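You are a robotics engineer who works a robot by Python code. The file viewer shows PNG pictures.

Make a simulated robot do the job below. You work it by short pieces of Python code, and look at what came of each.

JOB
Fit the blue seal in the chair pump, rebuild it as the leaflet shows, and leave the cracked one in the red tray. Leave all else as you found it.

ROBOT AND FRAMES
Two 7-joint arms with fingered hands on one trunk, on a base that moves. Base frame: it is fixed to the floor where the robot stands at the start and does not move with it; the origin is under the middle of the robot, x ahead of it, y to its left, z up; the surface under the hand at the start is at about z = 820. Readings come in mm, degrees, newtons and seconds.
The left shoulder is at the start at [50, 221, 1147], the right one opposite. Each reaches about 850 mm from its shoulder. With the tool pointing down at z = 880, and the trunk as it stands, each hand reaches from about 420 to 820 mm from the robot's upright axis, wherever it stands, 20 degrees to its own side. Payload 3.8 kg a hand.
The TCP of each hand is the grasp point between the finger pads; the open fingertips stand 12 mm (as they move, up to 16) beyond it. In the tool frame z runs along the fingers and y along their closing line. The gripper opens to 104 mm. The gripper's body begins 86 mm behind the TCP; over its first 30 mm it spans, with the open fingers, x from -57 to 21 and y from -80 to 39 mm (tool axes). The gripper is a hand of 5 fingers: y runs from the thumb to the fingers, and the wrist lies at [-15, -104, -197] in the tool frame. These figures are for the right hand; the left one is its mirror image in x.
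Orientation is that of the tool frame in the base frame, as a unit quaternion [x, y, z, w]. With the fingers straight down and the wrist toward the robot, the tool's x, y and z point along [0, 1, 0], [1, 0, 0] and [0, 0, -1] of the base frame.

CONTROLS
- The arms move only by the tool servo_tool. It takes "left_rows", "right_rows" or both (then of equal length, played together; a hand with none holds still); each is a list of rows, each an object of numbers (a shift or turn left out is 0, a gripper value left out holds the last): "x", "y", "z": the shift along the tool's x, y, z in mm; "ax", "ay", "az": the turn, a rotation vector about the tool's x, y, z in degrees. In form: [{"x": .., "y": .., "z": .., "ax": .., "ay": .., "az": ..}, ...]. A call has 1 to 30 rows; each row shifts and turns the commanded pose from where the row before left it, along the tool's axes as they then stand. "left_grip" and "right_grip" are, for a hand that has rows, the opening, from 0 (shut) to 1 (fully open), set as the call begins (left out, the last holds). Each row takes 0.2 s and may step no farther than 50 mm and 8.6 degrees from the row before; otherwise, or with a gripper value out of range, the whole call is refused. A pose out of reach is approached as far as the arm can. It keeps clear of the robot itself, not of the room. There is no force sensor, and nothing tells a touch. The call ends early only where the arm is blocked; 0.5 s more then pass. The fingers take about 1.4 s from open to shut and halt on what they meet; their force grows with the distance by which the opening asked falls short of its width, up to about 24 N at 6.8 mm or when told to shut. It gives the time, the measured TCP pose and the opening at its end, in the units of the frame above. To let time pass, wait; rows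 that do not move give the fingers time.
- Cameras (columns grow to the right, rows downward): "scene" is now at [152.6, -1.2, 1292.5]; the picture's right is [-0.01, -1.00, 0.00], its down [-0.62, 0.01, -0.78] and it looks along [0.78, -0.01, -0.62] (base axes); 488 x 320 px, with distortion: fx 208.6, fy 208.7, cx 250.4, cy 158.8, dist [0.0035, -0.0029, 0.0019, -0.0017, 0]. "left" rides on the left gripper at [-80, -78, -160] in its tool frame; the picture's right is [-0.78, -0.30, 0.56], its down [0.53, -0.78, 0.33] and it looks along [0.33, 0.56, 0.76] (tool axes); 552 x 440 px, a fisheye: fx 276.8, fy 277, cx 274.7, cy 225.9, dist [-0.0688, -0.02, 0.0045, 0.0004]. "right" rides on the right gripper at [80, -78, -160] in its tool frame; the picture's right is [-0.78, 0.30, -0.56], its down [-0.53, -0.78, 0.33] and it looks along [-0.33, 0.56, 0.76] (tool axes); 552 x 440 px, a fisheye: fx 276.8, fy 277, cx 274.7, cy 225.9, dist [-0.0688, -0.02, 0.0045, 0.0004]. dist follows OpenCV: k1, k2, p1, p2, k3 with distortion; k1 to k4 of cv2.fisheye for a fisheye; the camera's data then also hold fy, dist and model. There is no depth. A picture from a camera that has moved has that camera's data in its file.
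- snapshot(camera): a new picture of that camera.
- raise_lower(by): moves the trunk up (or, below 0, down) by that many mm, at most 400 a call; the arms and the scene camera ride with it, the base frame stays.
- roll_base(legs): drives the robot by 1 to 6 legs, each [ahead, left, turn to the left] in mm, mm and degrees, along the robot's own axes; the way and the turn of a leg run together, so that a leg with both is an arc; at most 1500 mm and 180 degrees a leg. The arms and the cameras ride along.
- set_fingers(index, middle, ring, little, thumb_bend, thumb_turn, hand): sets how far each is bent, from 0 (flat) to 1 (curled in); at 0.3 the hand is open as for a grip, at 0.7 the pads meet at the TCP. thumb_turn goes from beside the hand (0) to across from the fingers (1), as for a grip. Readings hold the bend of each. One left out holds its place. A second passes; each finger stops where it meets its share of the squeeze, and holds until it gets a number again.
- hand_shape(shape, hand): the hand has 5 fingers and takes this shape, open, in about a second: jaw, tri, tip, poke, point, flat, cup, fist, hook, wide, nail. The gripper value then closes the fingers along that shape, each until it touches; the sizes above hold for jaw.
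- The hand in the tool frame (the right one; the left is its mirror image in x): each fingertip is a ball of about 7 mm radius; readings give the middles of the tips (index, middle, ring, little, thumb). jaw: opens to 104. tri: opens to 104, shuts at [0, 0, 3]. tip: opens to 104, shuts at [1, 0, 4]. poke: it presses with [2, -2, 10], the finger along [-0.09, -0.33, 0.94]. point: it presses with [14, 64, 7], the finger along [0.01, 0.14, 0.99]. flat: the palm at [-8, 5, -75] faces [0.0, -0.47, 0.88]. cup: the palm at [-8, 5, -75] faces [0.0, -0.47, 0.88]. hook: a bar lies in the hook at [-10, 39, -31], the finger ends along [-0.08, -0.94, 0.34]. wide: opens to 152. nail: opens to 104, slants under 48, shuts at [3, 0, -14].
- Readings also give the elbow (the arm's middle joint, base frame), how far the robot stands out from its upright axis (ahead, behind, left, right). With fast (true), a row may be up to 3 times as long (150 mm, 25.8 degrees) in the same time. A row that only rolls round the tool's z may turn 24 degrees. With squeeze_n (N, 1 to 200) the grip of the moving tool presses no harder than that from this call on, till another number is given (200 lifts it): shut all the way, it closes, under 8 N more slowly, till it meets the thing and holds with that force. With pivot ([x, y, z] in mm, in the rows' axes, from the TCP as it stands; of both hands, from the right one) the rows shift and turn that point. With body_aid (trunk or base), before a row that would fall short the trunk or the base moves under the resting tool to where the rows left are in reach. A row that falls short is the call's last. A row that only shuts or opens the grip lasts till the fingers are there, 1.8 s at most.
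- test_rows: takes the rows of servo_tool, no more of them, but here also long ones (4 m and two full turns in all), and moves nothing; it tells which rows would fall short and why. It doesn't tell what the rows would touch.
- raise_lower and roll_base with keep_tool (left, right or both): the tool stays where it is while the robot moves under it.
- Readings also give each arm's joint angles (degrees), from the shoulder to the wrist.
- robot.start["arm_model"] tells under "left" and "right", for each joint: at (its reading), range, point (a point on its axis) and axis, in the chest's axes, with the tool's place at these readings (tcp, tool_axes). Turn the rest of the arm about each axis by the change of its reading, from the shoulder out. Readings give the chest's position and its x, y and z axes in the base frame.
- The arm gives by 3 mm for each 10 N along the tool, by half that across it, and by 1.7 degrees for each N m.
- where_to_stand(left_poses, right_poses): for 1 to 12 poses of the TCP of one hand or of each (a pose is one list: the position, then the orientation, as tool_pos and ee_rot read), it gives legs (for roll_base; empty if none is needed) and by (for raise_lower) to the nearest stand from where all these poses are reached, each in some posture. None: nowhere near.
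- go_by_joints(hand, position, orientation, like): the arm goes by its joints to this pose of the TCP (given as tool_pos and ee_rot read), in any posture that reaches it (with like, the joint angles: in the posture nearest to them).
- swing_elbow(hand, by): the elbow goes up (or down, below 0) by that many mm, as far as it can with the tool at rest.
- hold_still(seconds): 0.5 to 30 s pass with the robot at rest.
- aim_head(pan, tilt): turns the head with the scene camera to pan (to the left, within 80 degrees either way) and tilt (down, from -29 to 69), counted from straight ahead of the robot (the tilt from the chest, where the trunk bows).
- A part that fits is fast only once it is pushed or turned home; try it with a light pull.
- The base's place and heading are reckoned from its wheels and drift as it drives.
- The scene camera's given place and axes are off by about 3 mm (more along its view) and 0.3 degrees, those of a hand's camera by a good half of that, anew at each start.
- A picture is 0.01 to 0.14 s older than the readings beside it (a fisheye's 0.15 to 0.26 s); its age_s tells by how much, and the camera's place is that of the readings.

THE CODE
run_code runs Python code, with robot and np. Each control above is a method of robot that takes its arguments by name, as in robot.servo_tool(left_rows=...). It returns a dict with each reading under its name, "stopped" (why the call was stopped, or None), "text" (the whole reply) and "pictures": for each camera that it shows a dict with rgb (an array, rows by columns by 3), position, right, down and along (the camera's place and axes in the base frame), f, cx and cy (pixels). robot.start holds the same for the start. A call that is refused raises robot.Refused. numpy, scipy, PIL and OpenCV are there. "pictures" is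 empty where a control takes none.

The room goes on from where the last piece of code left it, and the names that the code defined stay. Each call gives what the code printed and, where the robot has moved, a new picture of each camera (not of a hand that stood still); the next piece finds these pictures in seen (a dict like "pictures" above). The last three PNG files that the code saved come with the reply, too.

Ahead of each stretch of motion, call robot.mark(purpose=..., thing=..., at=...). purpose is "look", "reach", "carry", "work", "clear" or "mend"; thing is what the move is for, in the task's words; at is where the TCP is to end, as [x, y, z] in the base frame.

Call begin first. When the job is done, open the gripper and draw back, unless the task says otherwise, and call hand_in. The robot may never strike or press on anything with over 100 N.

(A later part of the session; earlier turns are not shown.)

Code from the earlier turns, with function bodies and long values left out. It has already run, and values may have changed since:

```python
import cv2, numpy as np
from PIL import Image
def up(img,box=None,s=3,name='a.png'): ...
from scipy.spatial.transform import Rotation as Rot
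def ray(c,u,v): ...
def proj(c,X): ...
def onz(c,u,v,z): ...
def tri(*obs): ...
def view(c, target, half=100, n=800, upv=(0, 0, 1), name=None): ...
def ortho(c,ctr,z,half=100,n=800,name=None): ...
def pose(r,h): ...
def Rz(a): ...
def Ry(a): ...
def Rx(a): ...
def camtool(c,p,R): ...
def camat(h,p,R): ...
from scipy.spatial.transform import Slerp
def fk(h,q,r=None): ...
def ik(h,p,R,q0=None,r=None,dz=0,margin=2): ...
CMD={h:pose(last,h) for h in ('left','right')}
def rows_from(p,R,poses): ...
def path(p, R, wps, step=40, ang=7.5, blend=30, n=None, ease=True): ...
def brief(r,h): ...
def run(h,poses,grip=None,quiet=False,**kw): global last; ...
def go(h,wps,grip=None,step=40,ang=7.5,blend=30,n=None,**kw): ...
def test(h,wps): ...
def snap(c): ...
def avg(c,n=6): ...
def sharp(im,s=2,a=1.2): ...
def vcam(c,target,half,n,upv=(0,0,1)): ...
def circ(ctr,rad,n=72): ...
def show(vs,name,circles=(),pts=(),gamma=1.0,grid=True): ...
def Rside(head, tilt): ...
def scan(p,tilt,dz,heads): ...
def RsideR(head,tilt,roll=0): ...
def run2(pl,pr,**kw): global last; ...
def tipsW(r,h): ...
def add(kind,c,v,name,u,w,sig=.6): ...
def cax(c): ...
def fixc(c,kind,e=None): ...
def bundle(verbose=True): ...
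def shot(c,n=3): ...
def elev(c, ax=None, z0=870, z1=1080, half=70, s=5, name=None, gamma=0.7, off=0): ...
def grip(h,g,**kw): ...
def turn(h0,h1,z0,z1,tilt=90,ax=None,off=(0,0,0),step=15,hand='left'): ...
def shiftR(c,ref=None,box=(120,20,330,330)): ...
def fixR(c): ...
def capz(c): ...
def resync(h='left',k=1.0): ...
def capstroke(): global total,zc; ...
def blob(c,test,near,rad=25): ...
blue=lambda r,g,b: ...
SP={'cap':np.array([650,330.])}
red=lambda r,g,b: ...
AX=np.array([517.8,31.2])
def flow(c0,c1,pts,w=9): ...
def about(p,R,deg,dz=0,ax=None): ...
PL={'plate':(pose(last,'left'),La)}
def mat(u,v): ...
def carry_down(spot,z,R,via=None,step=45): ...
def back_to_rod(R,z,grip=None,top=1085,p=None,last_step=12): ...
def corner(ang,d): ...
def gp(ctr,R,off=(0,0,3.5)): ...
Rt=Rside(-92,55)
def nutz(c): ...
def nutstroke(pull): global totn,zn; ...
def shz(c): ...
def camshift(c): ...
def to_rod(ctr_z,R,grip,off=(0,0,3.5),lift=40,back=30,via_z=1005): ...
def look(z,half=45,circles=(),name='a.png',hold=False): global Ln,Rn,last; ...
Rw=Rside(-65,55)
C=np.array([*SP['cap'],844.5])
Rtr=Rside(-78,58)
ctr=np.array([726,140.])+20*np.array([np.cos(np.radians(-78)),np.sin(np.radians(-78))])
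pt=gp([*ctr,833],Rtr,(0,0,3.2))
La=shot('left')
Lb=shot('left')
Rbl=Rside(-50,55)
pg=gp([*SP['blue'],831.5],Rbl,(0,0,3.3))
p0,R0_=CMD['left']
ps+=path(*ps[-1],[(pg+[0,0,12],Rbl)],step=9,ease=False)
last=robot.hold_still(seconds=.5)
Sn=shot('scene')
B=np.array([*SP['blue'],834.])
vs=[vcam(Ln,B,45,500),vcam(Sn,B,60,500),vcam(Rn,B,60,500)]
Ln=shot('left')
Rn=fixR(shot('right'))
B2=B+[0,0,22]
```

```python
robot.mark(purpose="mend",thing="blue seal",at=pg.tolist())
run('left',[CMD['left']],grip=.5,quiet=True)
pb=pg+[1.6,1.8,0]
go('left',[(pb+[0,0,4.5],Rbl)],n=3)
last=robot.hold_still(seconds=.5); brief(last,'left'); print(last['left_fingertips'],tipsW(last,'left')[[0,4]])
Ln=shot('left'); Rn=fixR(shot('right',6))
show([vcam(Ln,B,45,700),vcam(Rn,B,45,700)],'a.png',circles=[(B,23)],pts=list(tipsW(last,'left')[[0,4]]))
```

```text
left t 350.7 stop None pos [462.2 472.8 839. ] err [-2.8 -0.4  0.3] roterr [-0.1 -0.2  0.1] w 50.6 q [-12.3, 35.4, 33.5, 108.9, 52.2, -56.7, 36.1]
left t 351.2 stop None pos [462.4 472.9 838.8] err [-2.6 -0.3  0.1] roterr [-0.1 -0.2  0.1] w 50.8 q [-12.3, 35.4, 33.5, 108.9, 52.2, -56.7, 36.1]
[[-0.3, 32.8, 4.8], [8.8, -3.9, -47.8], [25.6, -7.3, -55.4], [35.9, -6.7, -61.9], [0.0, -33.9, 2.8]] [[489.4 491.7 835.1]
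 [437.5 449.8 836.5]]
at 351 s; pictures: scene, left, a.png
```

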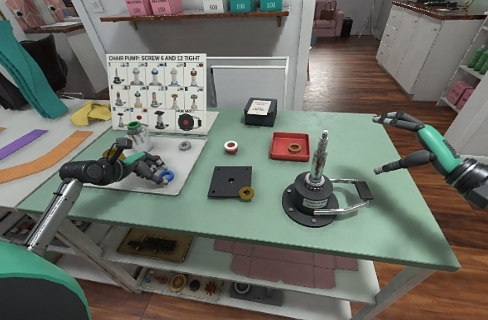

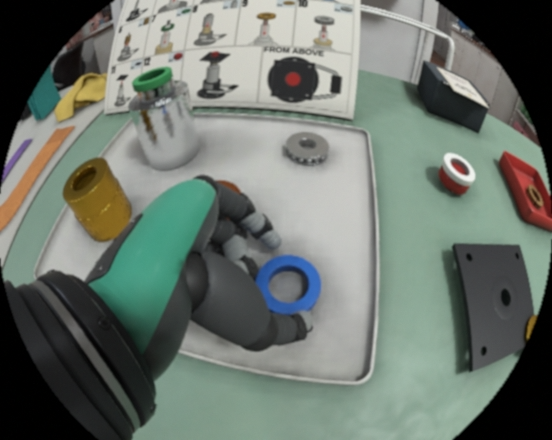

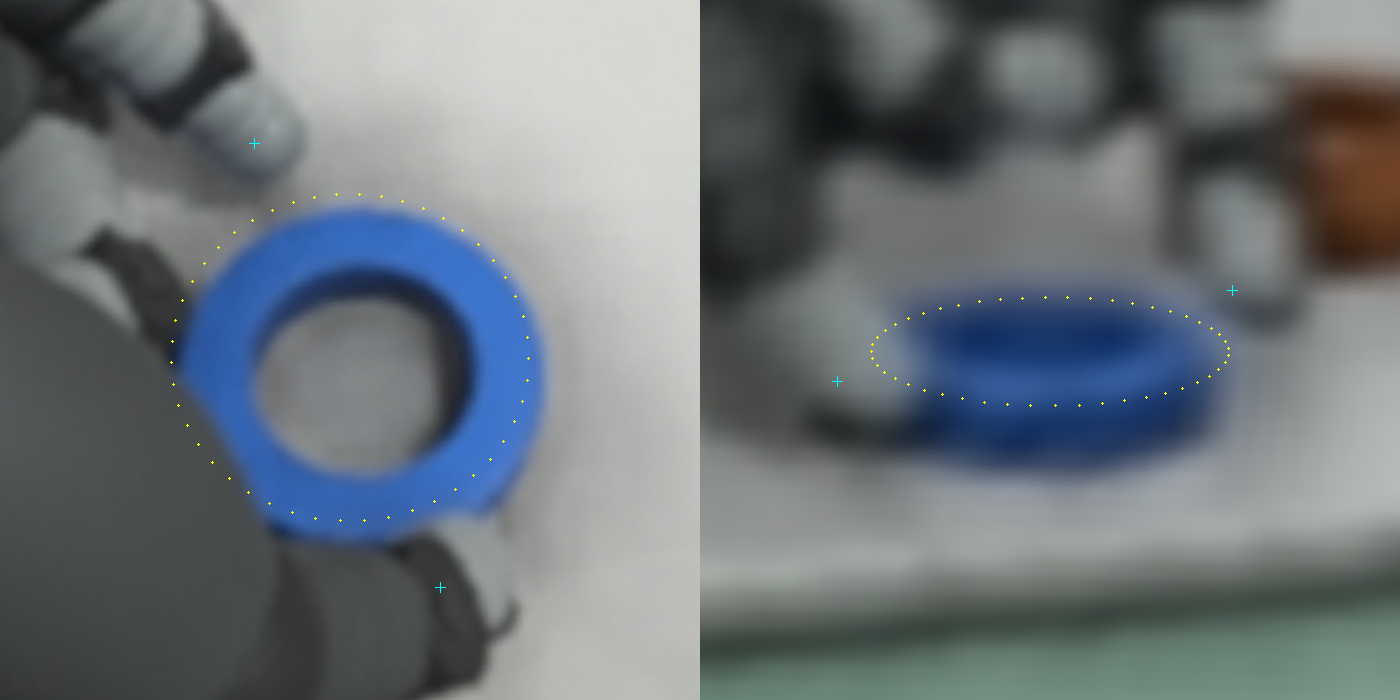

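```python
go('left',[(CMD['left'][0]+[.5,-2,-3.4],Rbl)],n=2)
grip('left',0,squeeze_n=14)
last=robot.hold_still(seconds=.7); brief(last,'left'); print(last['left_fingertips'],tipsW(last,'left')[[0,4]])
Ln=shot('left'); Rn=fixR(shot('right',6))
show([vcam(Ln,B,45,700),vcam(Rn,B,45,700)],'a.png',circles=[(B,23)],pts=list(tipsW(last,'left')[[0,4]]))
```

```text
left t 351.8 stop None pos [462.  471.3 836.4] err [-3.5  0.1  1.1] roterr [-0.1 -0.2  0.1] w 50.6 q [-12.3, 35.1, 33.1, 108.9, 51.9, -56.4, 36.2]
left t 352.9 stop None pos [463.8 471.6 835.5] err [-1.7  0.4  0.2] roterr [-0.2 -0.2  0.1] w 38.9 q [-12.3, 35.1, 33.1, 108.9, 51.8, -56.4, 36.3]
 tips [[-0.7, 24.5, 3.9], [8.2, -4.2, -50.0], [24.9, -6.4, -58.6], [35.6, -7.7, -63.1], [-1.6, -29.4, 3.4]] [0.56, 0.94, 0.97, 0.98, 0.54, 1.0]
 tipsW [[484.4, 485.2, 832.7], [437.7, 496.1, 871.6], [443.4, 450.2, 833.7]]
left t 353.6 stop None pos [464.1 471.6 835.5] err [-1.4  0.4  0.2] roterr [-0.1 -0.2  0.1] w 37.7 q [-12.3, 35.1, 33.1, 108.9, 51.8, -56.4, 36.2]
[[-0.7, 24.5, 3.9], [9.0, -4.2, -55.6], [25.0, -7.2, -64.0], [35.9, -7.1, -67.8], [-1.6, -29.4, 3.4]] [[484.7 485.2 832.8]
 [443.7 450.2 833.6]]
at 354 s; pictures: scene, left, a.png
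```

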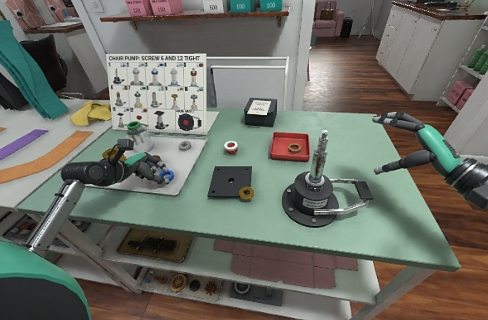

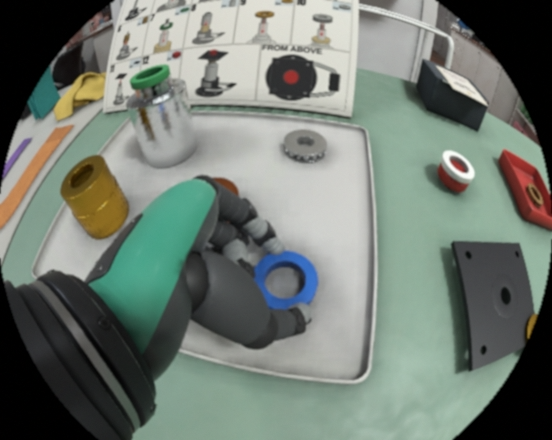

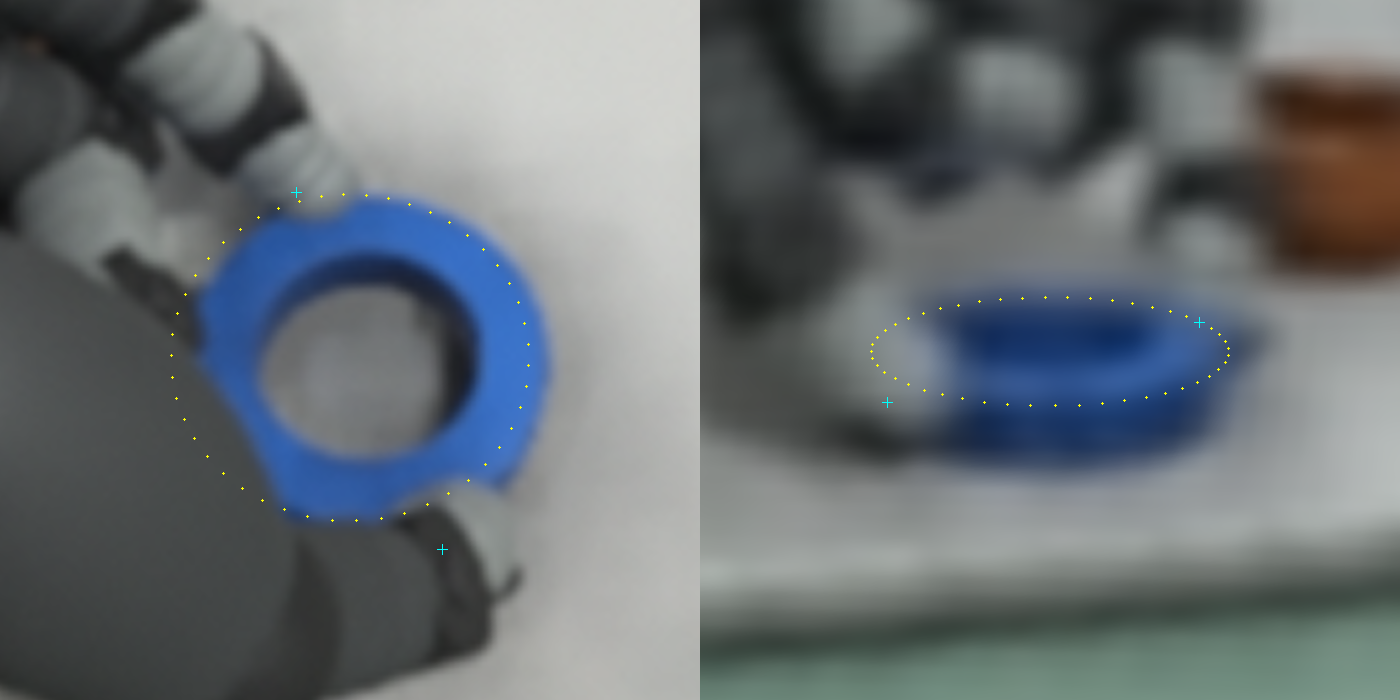

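```python
robot.mark(purpose="carry",thing="blue seal",at=gp([*AX,922],Rt).tolist())
La=Ln
go('left',[(CMD['left'][0]+[0,0,20],Rbl)],step=6); print(last['left_fingertips'])
Ln=shot('left'); Rn=fixR(shot('right')); B2=B+[0,0,20]
show([vcam(Ln,B2,45,600),vcam(Rn,B2,50,600)],'a.png',circles=[(B2,23)],pts=list(tipsW(last,'left')[[0,4]]))
```

```text
left t 354.9 stop None pos [464.7 471.2 854. ] err [-0.8 -0.  -1.3] roterr [-0.  -0.3  0.2] w 39.5 q [-11.8, 36.2, 34.1, 110.7, 51.9, -58.8, 38.1]
[[-0.8, 25.0, 3.9], [9.0, -2.0, -59.5], [24.8, -5.1, -65.5], [37.2, -5.1, -71.4], [-0.4, -29.1, 3.6]]
at 355 s; pictures: scene, left, a.png
```

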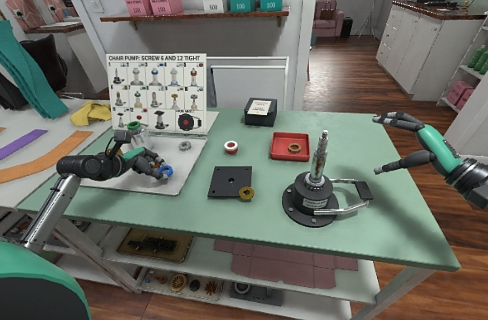

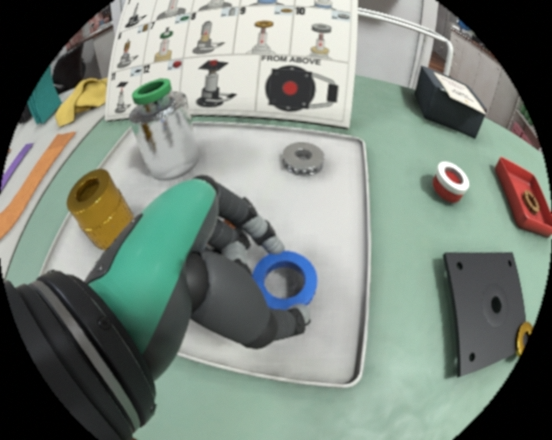

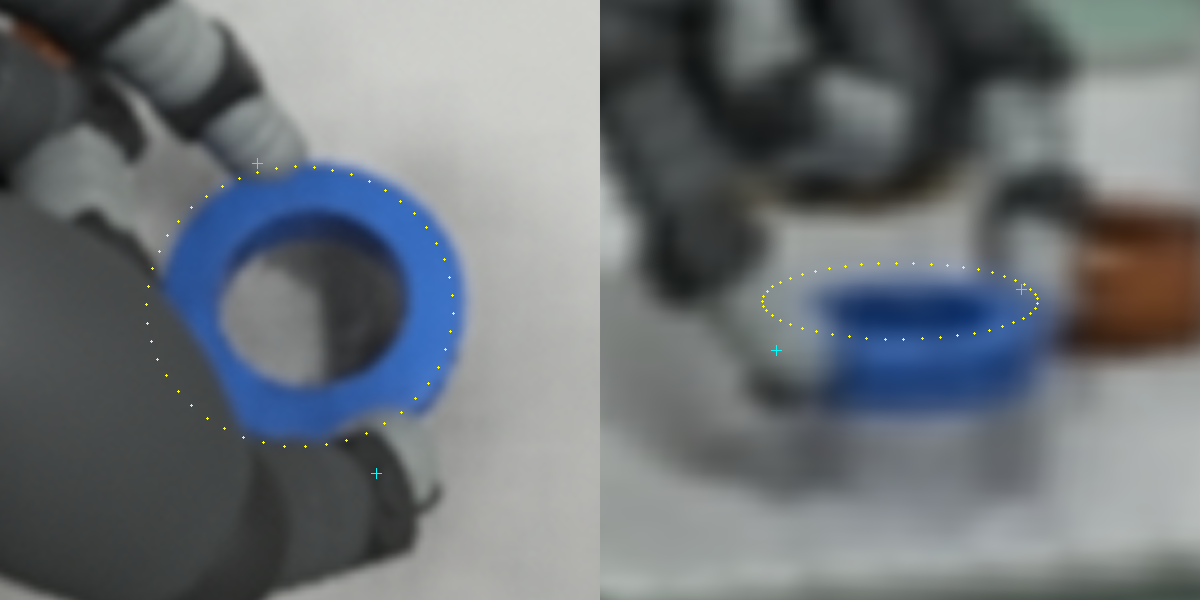

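```python
def over_rod(R,off,z=1076,step=42):
    p0,R0=CMD['left']; pg=gp([*AX,z],R,off); d=p0[:2]-pg[:2]; d/=np.linalg.norm(d)
    ps=path(p0,R0,[(p0+[0,0,70],R0),(pg+[*(d*110),6],Slerp([0,1],Rot.concatenate([R0,R]))(.9)),(pg+[*(d*20),2],R)],step=step,ang=7,blend=60)
    ps+=path(*ps[-1],[(pg,R)],step=8,ease=False)
    run('left',ps); print(last['left_fingertips']); return pg
def align(z,half=36,name='a.png',circles=(),hold=True,n=720):
    global last,Rn,Ln
    if hold: last=robot.hold_still(seconds=.5); brief(last,'left')
    Rn=fixR(shot('right',4)); Ln=shot('left',4); print('camshift',camshift(Rn))
    vs=[vcam(Rn,[*AX,z],half,n),vcam(Ln,[*AX,z],half,n)]; ims=[]
    for v in vs:
        im=(255*(v['rgb']/255.)**.8).astype(np.uint8).copy()
        for ctr,rad in circles:
            for u in proj(v,circ(ctr,rad,48)): cv2.circle(im,(int(round(u[0])),int(round(u[1]))),1,(255,255,0),-1)
        for y in range(0,n,20): cv2.line(im,(n//2,y),(n//2,y+4),(255,0,255),1)
        ims.append(im)
    Image.fromarray(np.hstack(ims)).save(name); return vs
offB=np.array([-1,-1.3,2.8])
pg=over_rod(Rt,offB,1074)
vs=align(1066,circles=[([*AX,1055],4)])
```

```text
left t 358.8 stop None pos [ 519.8   32.9 1075.2] err [ 0.6 -0.7 -0.5] roterr [-0.1  0.2  0.6] w 38.7 q [61.0, 32.8, -32.9, 115.8, 55.5, -84.8, 65.2]
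[[-0.3, 24.8, 4.6], [9.0, -2.0, -59.5], [24.6, -3.8, -66.2], [37.2, -5.1, -71.4], [0.3, -29.5, 3.3]]
left t 359.3 stop None pos [ 520.2   32.6 1075.6] err [ 1.  -1.  -0.1] roterr [-0.1  0.1  0.6] w 38.7 q [61.0, 32.7, -32.9, 115.7, 55.4, -84.8, 65.1]
camshift [ 0. -0.]
at 359 s; pictures: scene, left, a.png
```

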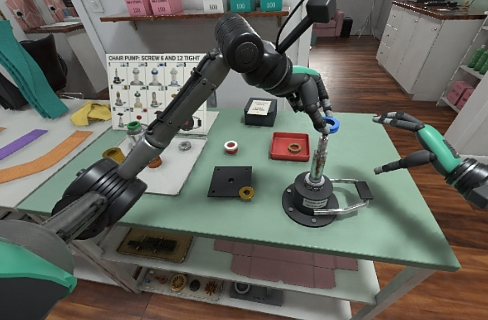

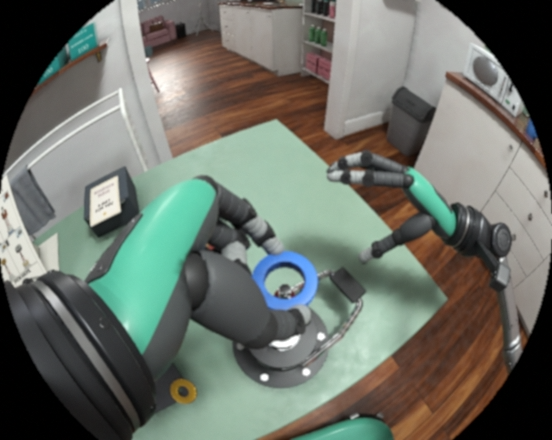

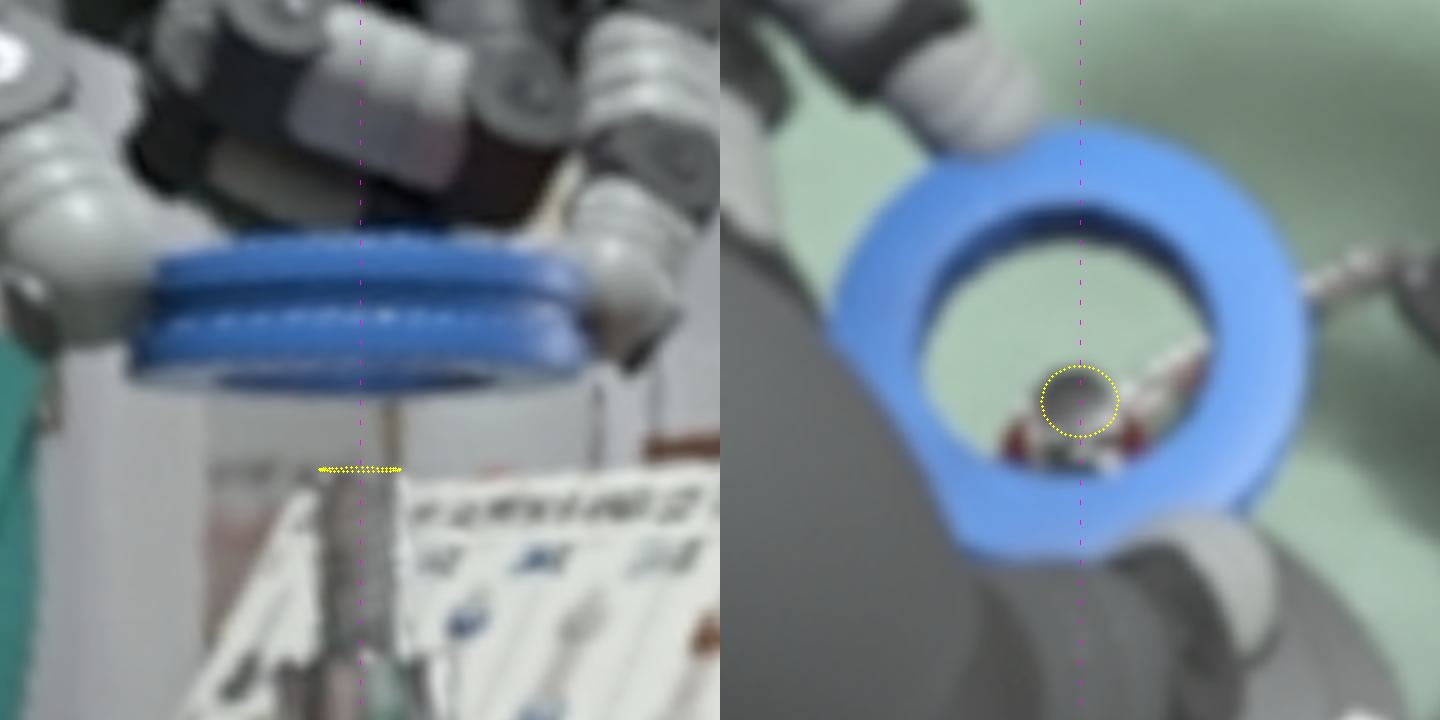

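```python
p1=CMD['left'][0]+[-.3,-.9,-59]
go('left',[(p1,Rt)],step=18)
vs=align(1006,circles=[([*AX,1037],8.3),([*AX,999],13.5)])
```

```text
left t 360.5 stop None pos [ 517.5   32.3 1016.3] err [-1.4 -0.4 -0.4] roterr [-0.1  0.1  0.6] w 38.7 q [52.7, 34.8, -34.7, 117.6, 50.8, -77.9, 63.9]
left t 361.0 stop None pos [ 517.4   32.2 1016.6] err [-1.5 -0.5 -0.1] roterr [-0.1  0.1  0.6] w 38.7 q [52.7, 34.8, -34.7, 117.6, 50.9, -77.9, 63.9]
camshift [ 0. -0.]
at 361 s; pictures: scene, left, a.png
```

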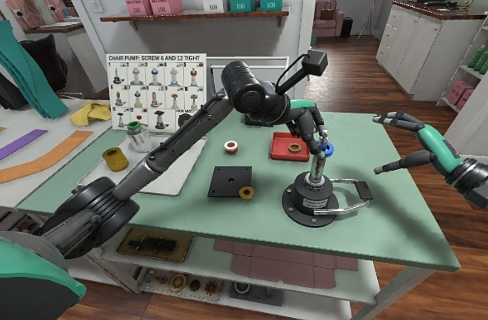

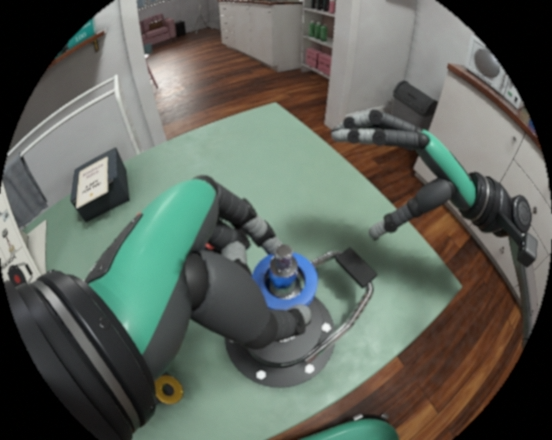

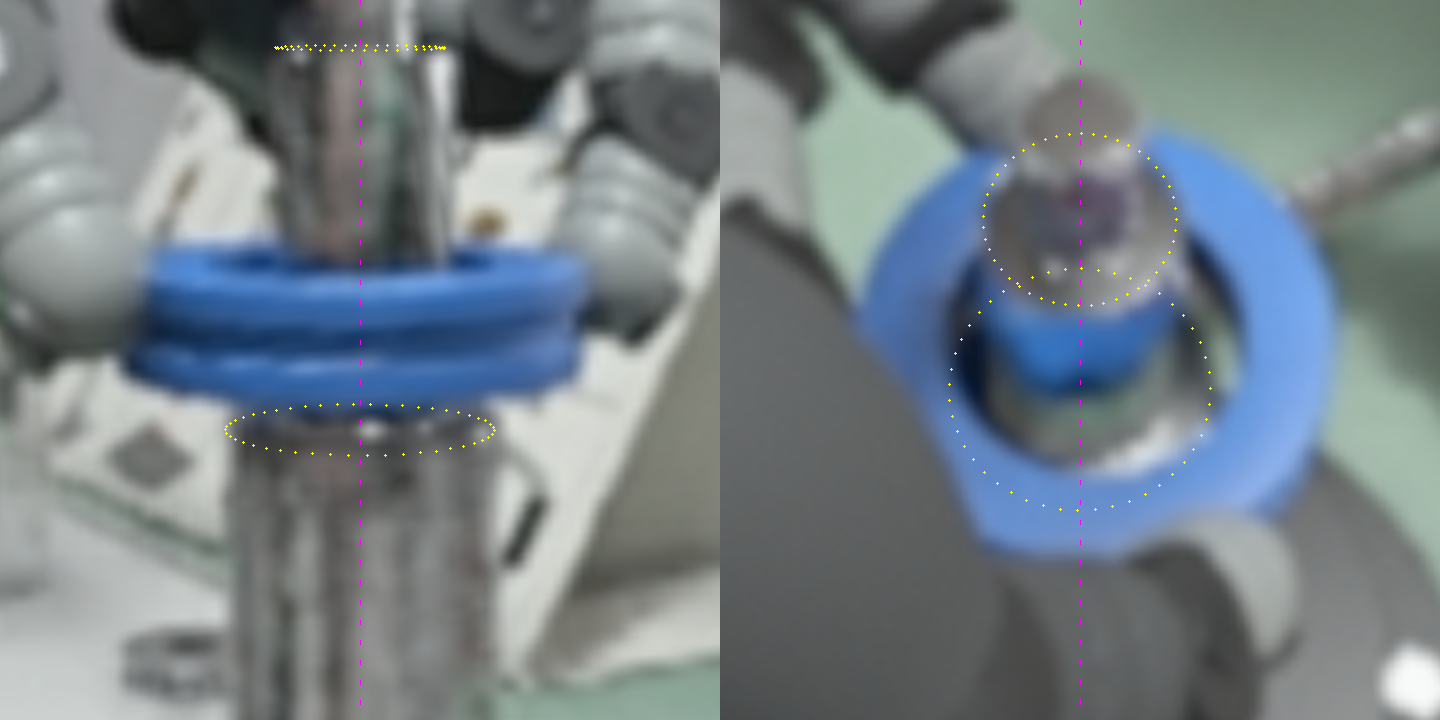

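```python
p2=p1+[.8,.9,0]
run('left',[(p2+[0,0,-2],Rt),(p2+[0,0,-5],Rt),(p2+[0,0,-9],Rt),(p2+[0,0,-14],Rt),(p2+[0,0,-19],Rt)]); print(last['left_fingertips'])
vs=align(992,hold=False)
```

```text
left t 362.5 stop None pos [517.7  32.9 997.3] err [-2.  -0.7 -0.4] roterr [-0.1  0.2  0.4] w 39.2 q [49.9, 35.6, -35.1, 117.7, 49.6, -75.4, 63.1]
[[-0.2, 25.5, 4.6], [9.0, -2.0, -59.5], [24.6, -3.8, -66.2], [37.2, -5.1, -71.4], [-1.0, -28.8, 2.3]]
camshift [-0.  -0.1]
at 362 s; pictures: scene, left, a.png
```

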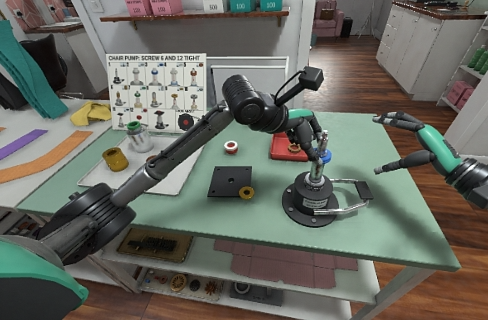

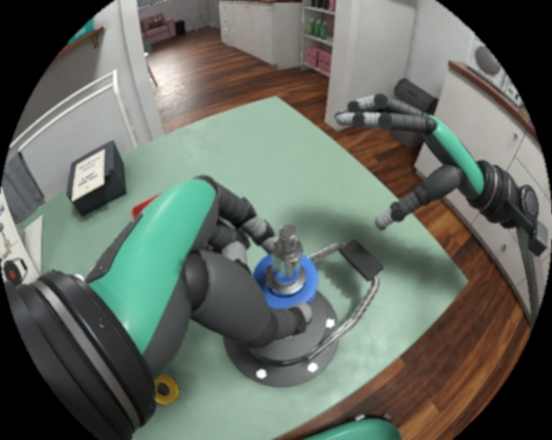

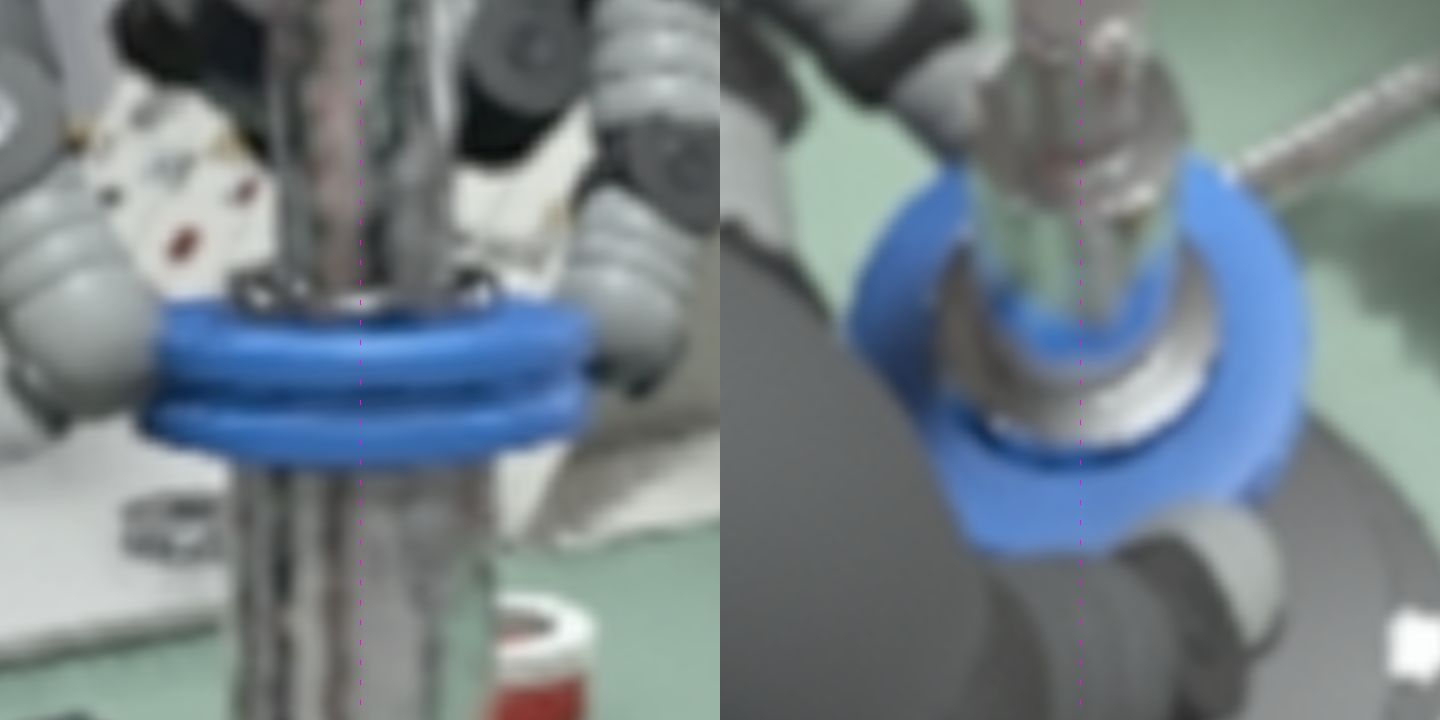

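```python
def slide(dz,step=12,dxy=(0,0)):
    p0,R=CMD['left']; pe=p0+[dxy[0],dxy[1],-dz]
    ps=path(p0,R,[(pe+[0,0,6],R)],step=step,ease=False)+[(pe+[0,0,2.5],R),(pe,R)]
    run('left',ps); print(last['left_fingertips'])
slide(70.3,dxy=(-.3,0))
vs=look(921,45,[([*AX,926.5],23),([*AX,916.5],23)],name='a.png')
robot.mark(purpose="clear",thing="blue seal",at=(CMD['left'][0]+[0,60,30]).tolist())
grip('left',.62)
vs=look(921,45,[([*AX,926.5],23),([*AX,916.5],23)],name='b.png')
```

```text
left t 364.3 stop None pos [519.9  32.9 927.1] err [ 0.5 -0.7 -0.3] roterr [-0.1  0.2  0.4] w 39.9 q [41.7, 36.6, -37.5, 115.9, 44.3, -66.3, 60.8]
[[0.5, 25.2, 4.0], [9.0, -2.0, -59.5], [24.6, -3.8, -66.2], [37.2, -5.1, -71.4], [-0.3, -29.2, 3.1]]
camshift [0. 0.]
left t 366.0 stop None pos [520.   33.  927.2] err [ 0.6 -0.6 -0.2] roterr [-0.2  0.2  0.6] w 65.0 q [41.7, 36.6, -37.5, 115.9, 44.2, -66.4, 60.8]
 tips [[1.1, 38.6, 4.3], [8.5, -3.7, -47.7], [25.1, -5.5, -56.3], [36.9, -7.4, -62.4], [-0.4, -39.5, 3.2]] [0.45, 0.93, 0.96, 0.97, 0.45, 1.0]
 tipsW [[558.5, 30.5, 923.0], [517.2, 67.5, 961.3], [480.5, 31.8, 924.9]]
camshift [-0. -0.]
at 366 s; pictures: scene, left, a.png, b.png
```

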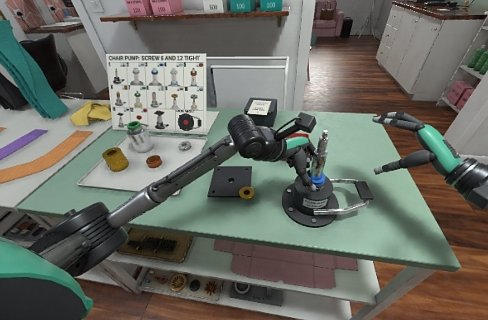

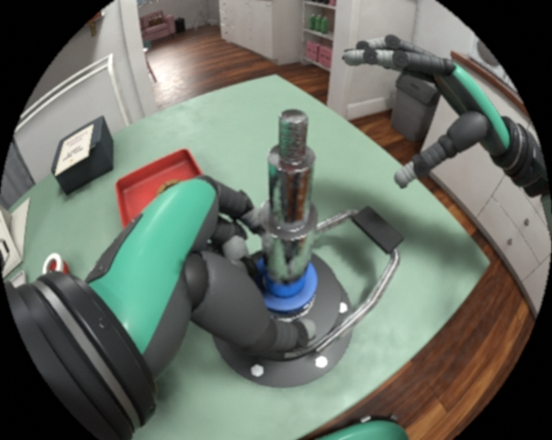

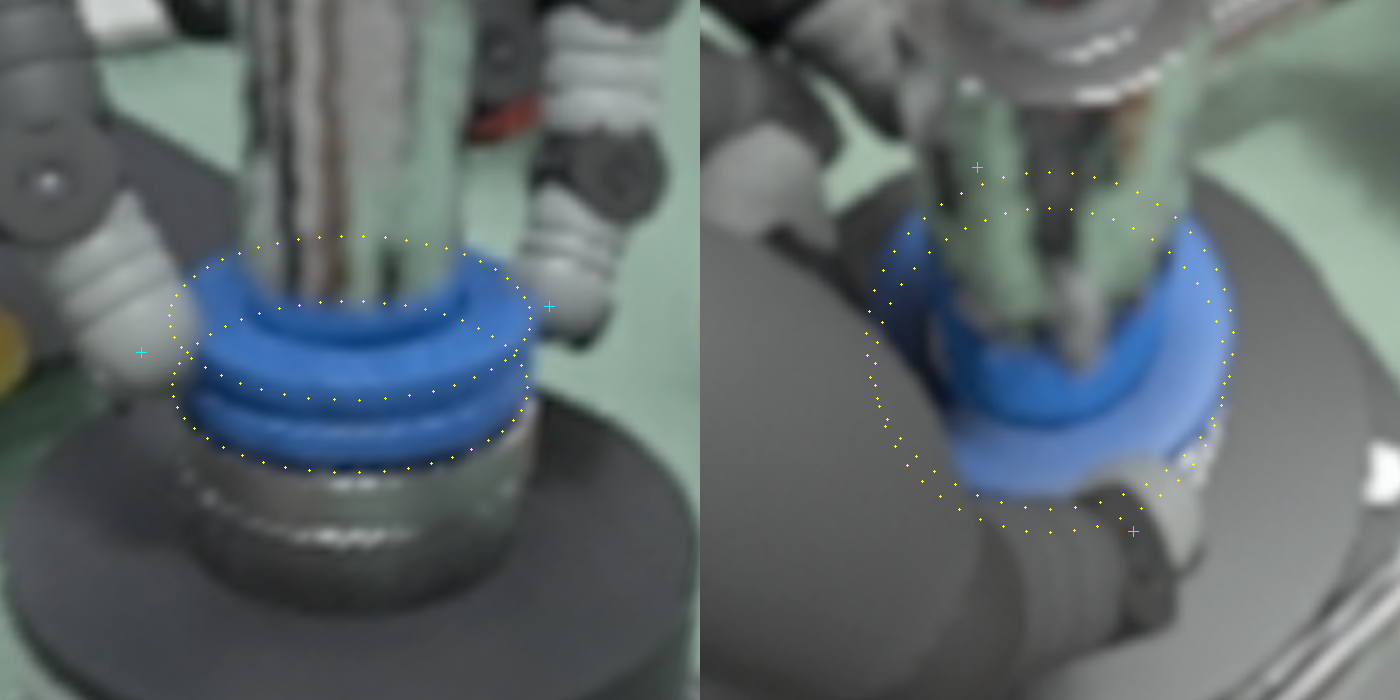

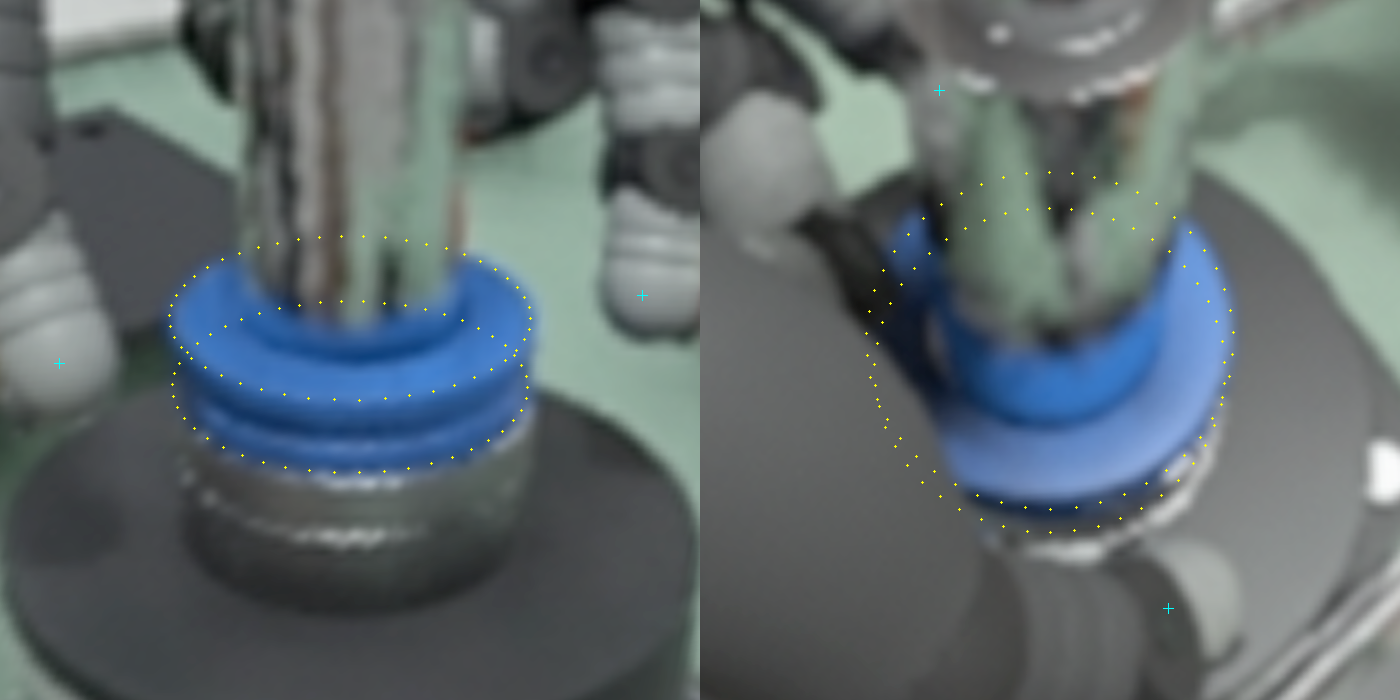

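```python
def from_rod(pg,R,grip=None,hover=0,via_z=None,high=60):
    p0,R0=CMD['left']; hd=R0.apply([0,0,1.]); hd[2]=0; hd/=max(np.linalg.norm(hd),1e-6)
    p1=p0-hd*62+[0,0,28]; p2=pg+[0,0,high]+.15*np.r_[(p1-pg)[:2],0]
    wps=[(p1,R0)]
    if via_z: wps.append((np.r_[(p1[:2]+p2[:2])/2,via_z],Slerp([0,1],Rot.concatenate([R0,R]))(.6)))
    ps=path(p0,R0,wps+[(p2,R),(pg+[0,0,hover+16],R)],step=44,ang=8.2,blend=40)
    ps+=path(*ps[-1],[(pg+[0,0,hover],R)],step=8,ease=False)
    run('left',ps,grip=grip)
Wc=onz(PL['white'][1],*proj(PL['white'][1],C+[0,0,8]),852.5); print(Wc)
pg=gp([649.8,329.8,849.3],Rw,(0,0,3.4))
robot.mark(purpose="reach",thing="white ring of the chair pump",at=pg.tolist())
from_rod(pg,Rw,grip=.6,hover=0)
last=robot.hold_still(seconds=.5); brief(last,'left'); print(tipsW(last,'left')[[0,4]])
Ln=shot('left'); Sn=shot('scene'); Wt=np.array([649.8,329.8,852.5])
show([vcam(Ln,Wt,48,700),vcam(Sn,Wt,55,700)],'a.png',circles=[(Wt,23.5)],pts=list(tipsW(last,'left')[[0,4]]))
```

```text
[650.  329.3 852.5]
left t 368.8 stop None pos [648.  331.7 850.6] err [-1.   0.1 -1.5] roterr [-0.1 -0.2  0.4] w 62.4 q [36.5, 48.0, -22.6, 82.8, 55.1, -47.5, 45.9]
left t 369.3 stop None pos [647.8 331.7 850.7] err [-1.2  0.1 -1.4] roterr [-0.1 -0.1  0.5] w 62.4 q [36.5, 48.0, -22.6, 82.9, 55.0, -47.5, 46.0]
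[[683.5 345.4 847.3]
 [613.  313.1 847.8]]
at 369 s; pictures: scene, left, a.png
```

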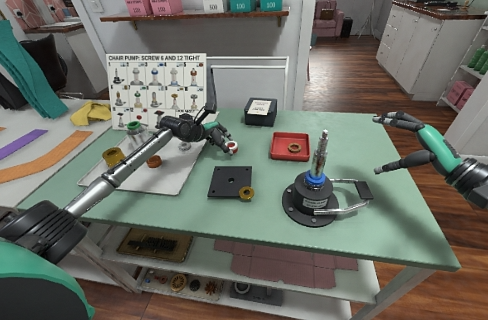

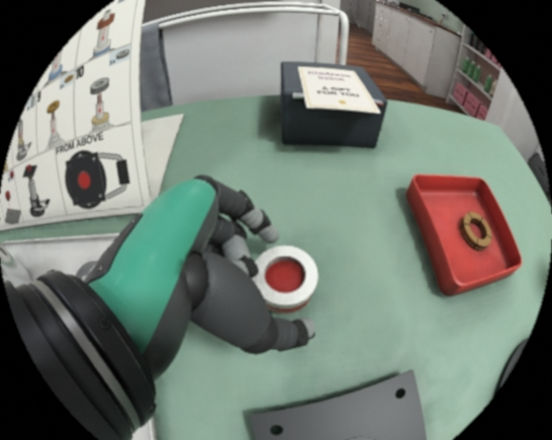

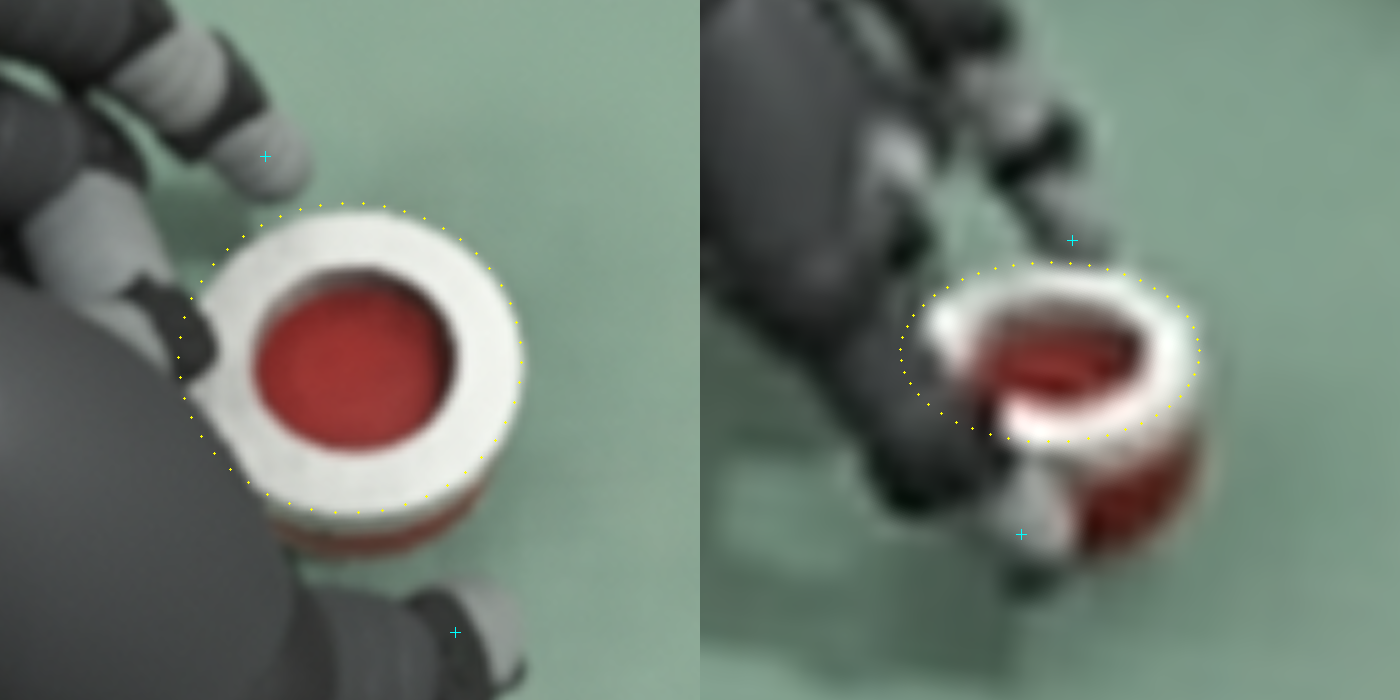

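```python
run('left',[(pg+[.8,-.3,1.3],Rw)],quiet=True); grip('left',0,squeeze_n=12)
La=shot('left')
robot.mark(purpose="carry",thing="white ring of the chair pump",at=gp([*AX,931],Rt).tolist())
go('left',[(CMD['left'][0]+[0,0,18],Rw)],step=7); print(last['left_fingertips'])
Lb=shot('left')
up(np.hstack([La['rgb'][210:350,215:355],Lb['rgb'][210:350,215:355]]),None,5,'a.png')
```

```text
left t 371.7 stop None pos [648.1 330.3 854.2] err [-1.7 -1.   0.8] roterr [-0.1 -0.1  0.5] w 37.7 q [36.8, 47.9, -22.7, 82.7, 55.0, -47.7, 46.0]
 tips [[-0.1, 24.9, 4.3], [8.6, -3.9, -52.5], [25.6, -6.9, -60.2], [35.5, -8.5, -65.7], [0.3, -28.6, 2.6]] [0.56, 0.96, 0.98, 0.99, 0.54, 1.0]
 tipsW [[671.7, 338.7, 850.7], [628.6, 362.2, 892.2], [622.8, 316.9, 851.9]]
left t 372.8 stop None pos [648.9 330.8 870. ] err [-0.9 -0.5 -1.4] roterr [-0.1 -0.1  0.5] w 37.6 q [38.0, 48.6, -22.2, 84.0, 55.2, -49.9, 46.8]
[[1.5, 25.0, 4.0], [9.0, -2.7, -58.4], [25.1, -5.0, -65.0], [36.4, -5.9, -70.7], [0.3, -28.6, 2.6]]
at 373 s; pictures: scene, left, a.png
```

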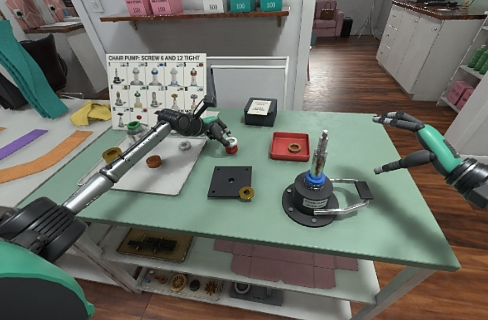

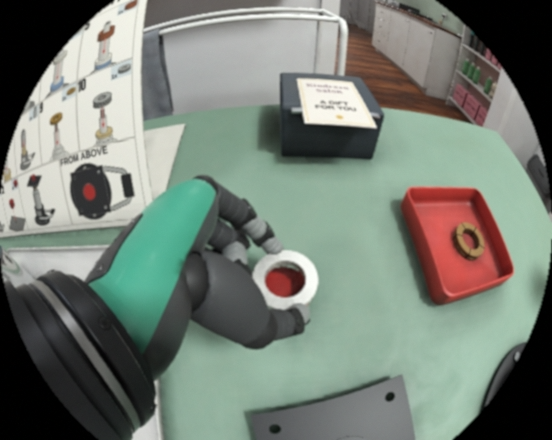

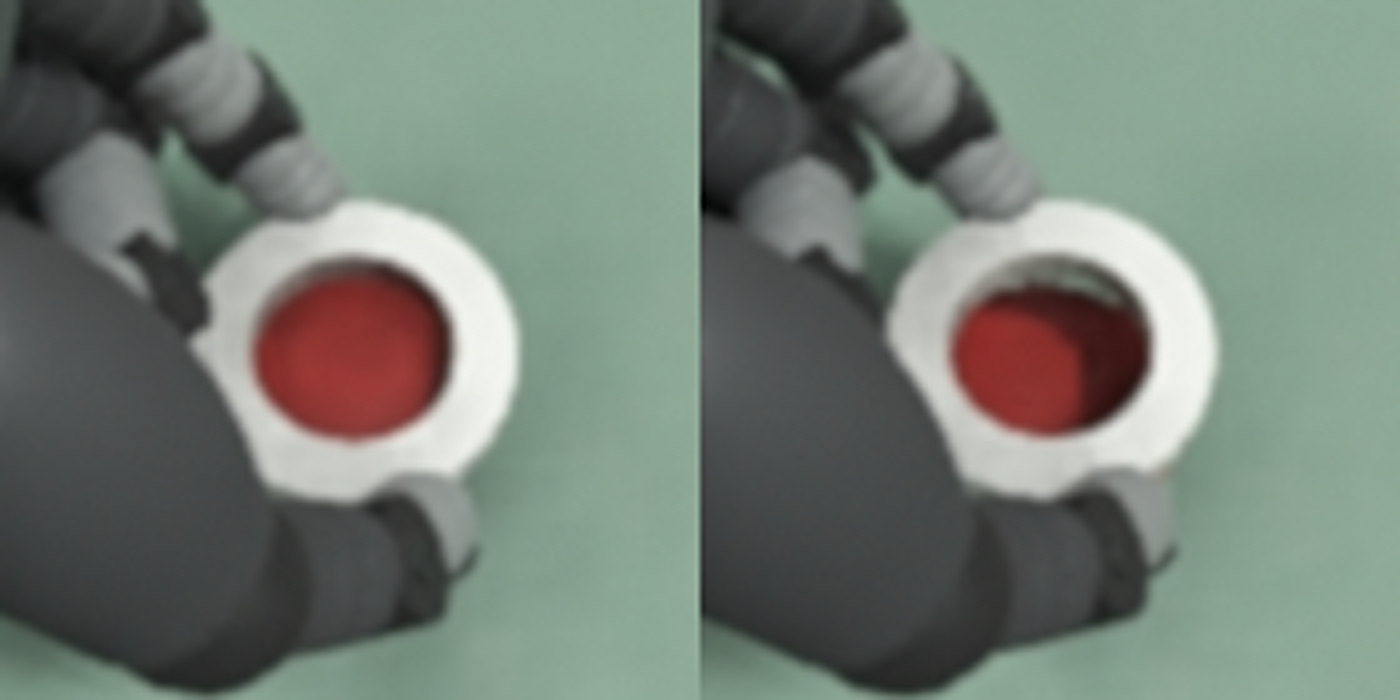

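```python
def onto_rod(R,pxy,ztop,zend,step=42):
    p0,R0=CMD['left']; pg=np.array([pxy[0],pxy[1],ztop]); d=p0[:2]-pg[:2]; d/=np.linalg.norm(d)
    ps=path(p0,R0,[(p0+[0,0,60],R0),(pg+[*(d*110),6],Slerp([0,1],Rot.concatenate([R0,R]))(.9)),(pg+[*(d*14),2],R)],step=step,ang=7,blend=60)
    ps+=[(pg+[*(d*4),0],R),(pg,R),(pg+[0,0,-4],R)]
    ps+=path(*ps[-1],[([pxy[0],pxy[1],zend],R)],step=16)
    run('left',ps); print(last['left_fingertips'])
print(p2)
onto_rod(Rt,p2[:2]+[-.3,0],1076,1014)
vs=align(1006,circles=[([*AX,1037],8.3),([*AX,999],13.5)])
```

```text
[ 519.7   33.6 1016.7]
left t 377.0 stop None pos [ 519.1   31.8 1011.1] err [-0.3 -1.8 -2.9] roterr [-0.1  0.1  0.1] w 37.9 q [54.1, 37.1, -37.3, 117.3, 52.2, -75.2, 64.7]
[[-0.3, 24.7, 4.4], [9.0, -2.7, -58.4], [25.8, -3.9, -65.7], [36.8, -4.8, -70.7], [0.3, -28.6, 2.6]]
left t 377.5 stop None pos [ 519.    31.9 1011.2] err [-0.4 -1.7 -2.8] roterr [0.1 0.1 0. ] w 37.9 q [54.1, 37.1, -37.3, 117.3, 52.2, -75.2, 64.7]
camshift [ 0. -0.]
at 378 s; pictures: scene, left, a.png
```

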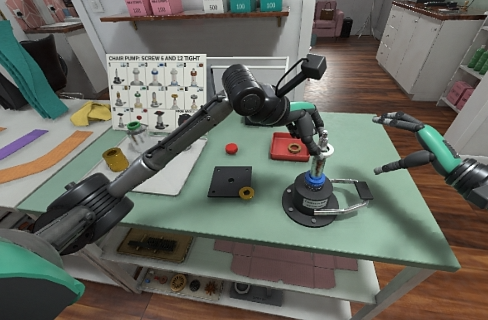

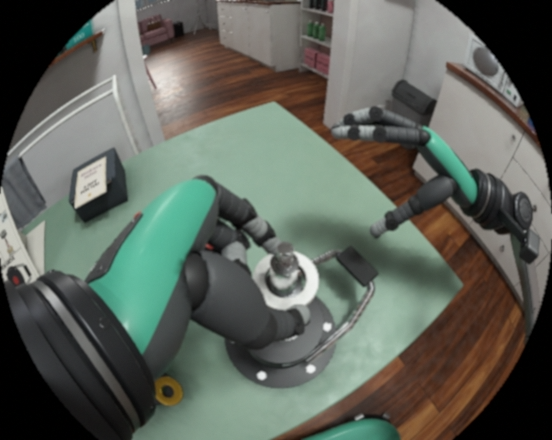

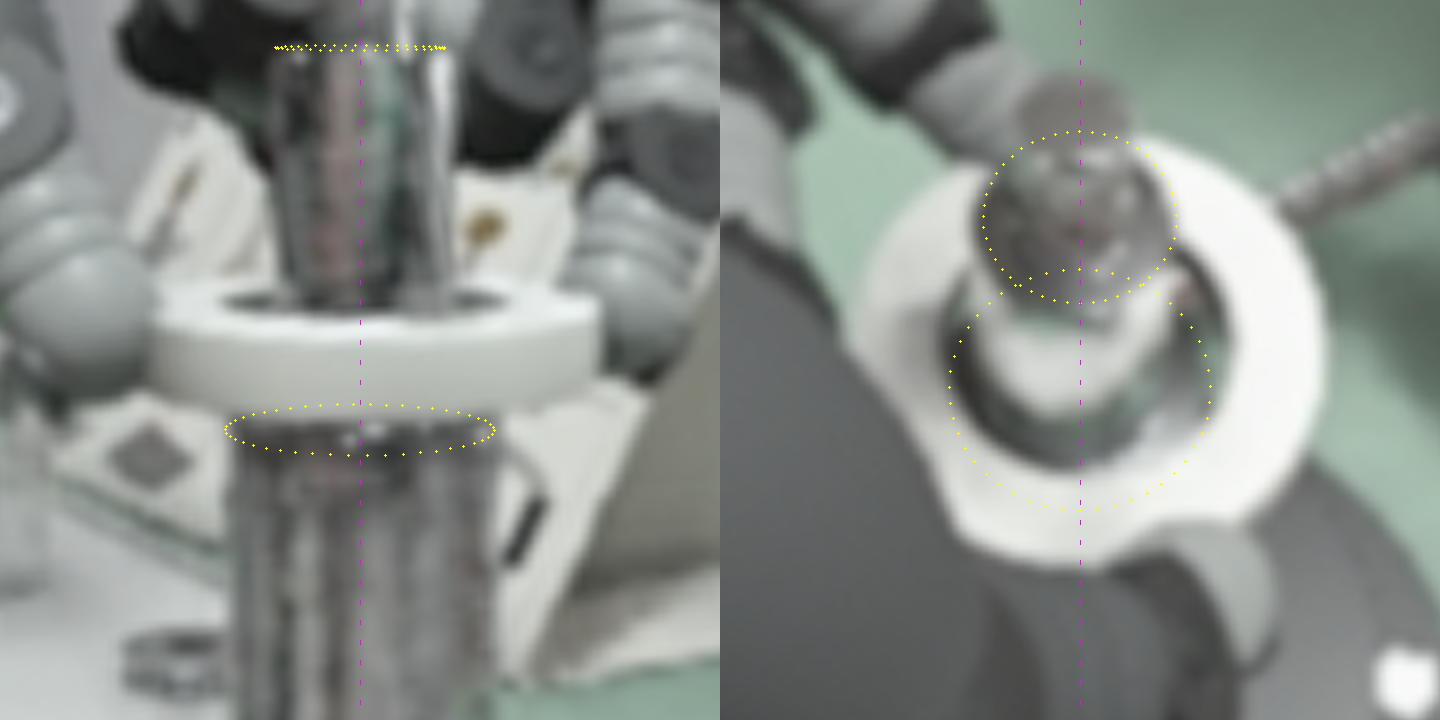

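```python
def ease_in(dxy,total=17):
    p,R=CMD['left']; q=p+[dxy[0],dxy[1],0]
    run('left',[(q+[0,0,-total*f],R) for f in (.06,.22,.45,.72,1)]); print(last['left_fingertips'])
ease_in((-.35,1.0))
vs=align(992,hold=False)
```

```text
left t 379.0 stop None pos [518.6  33.6 997.4] err [-0.4 -1.   0.4] roterr [0.1 0.1 0. ] w 37.8 q [51.9, 37.8, -37.6, 117.4, 51.2, -73.3, 64.2]
[[-0.3, 24.7, 4.4], [9.0, -2.7, -58.4], [25.8, -3.9, -65.7], [36.8, -4.8, -70.7], [0.3, -28.6, 2.6]]
camshift [0. 0.]
at 379 s; pictures: scene, left, a.png
```

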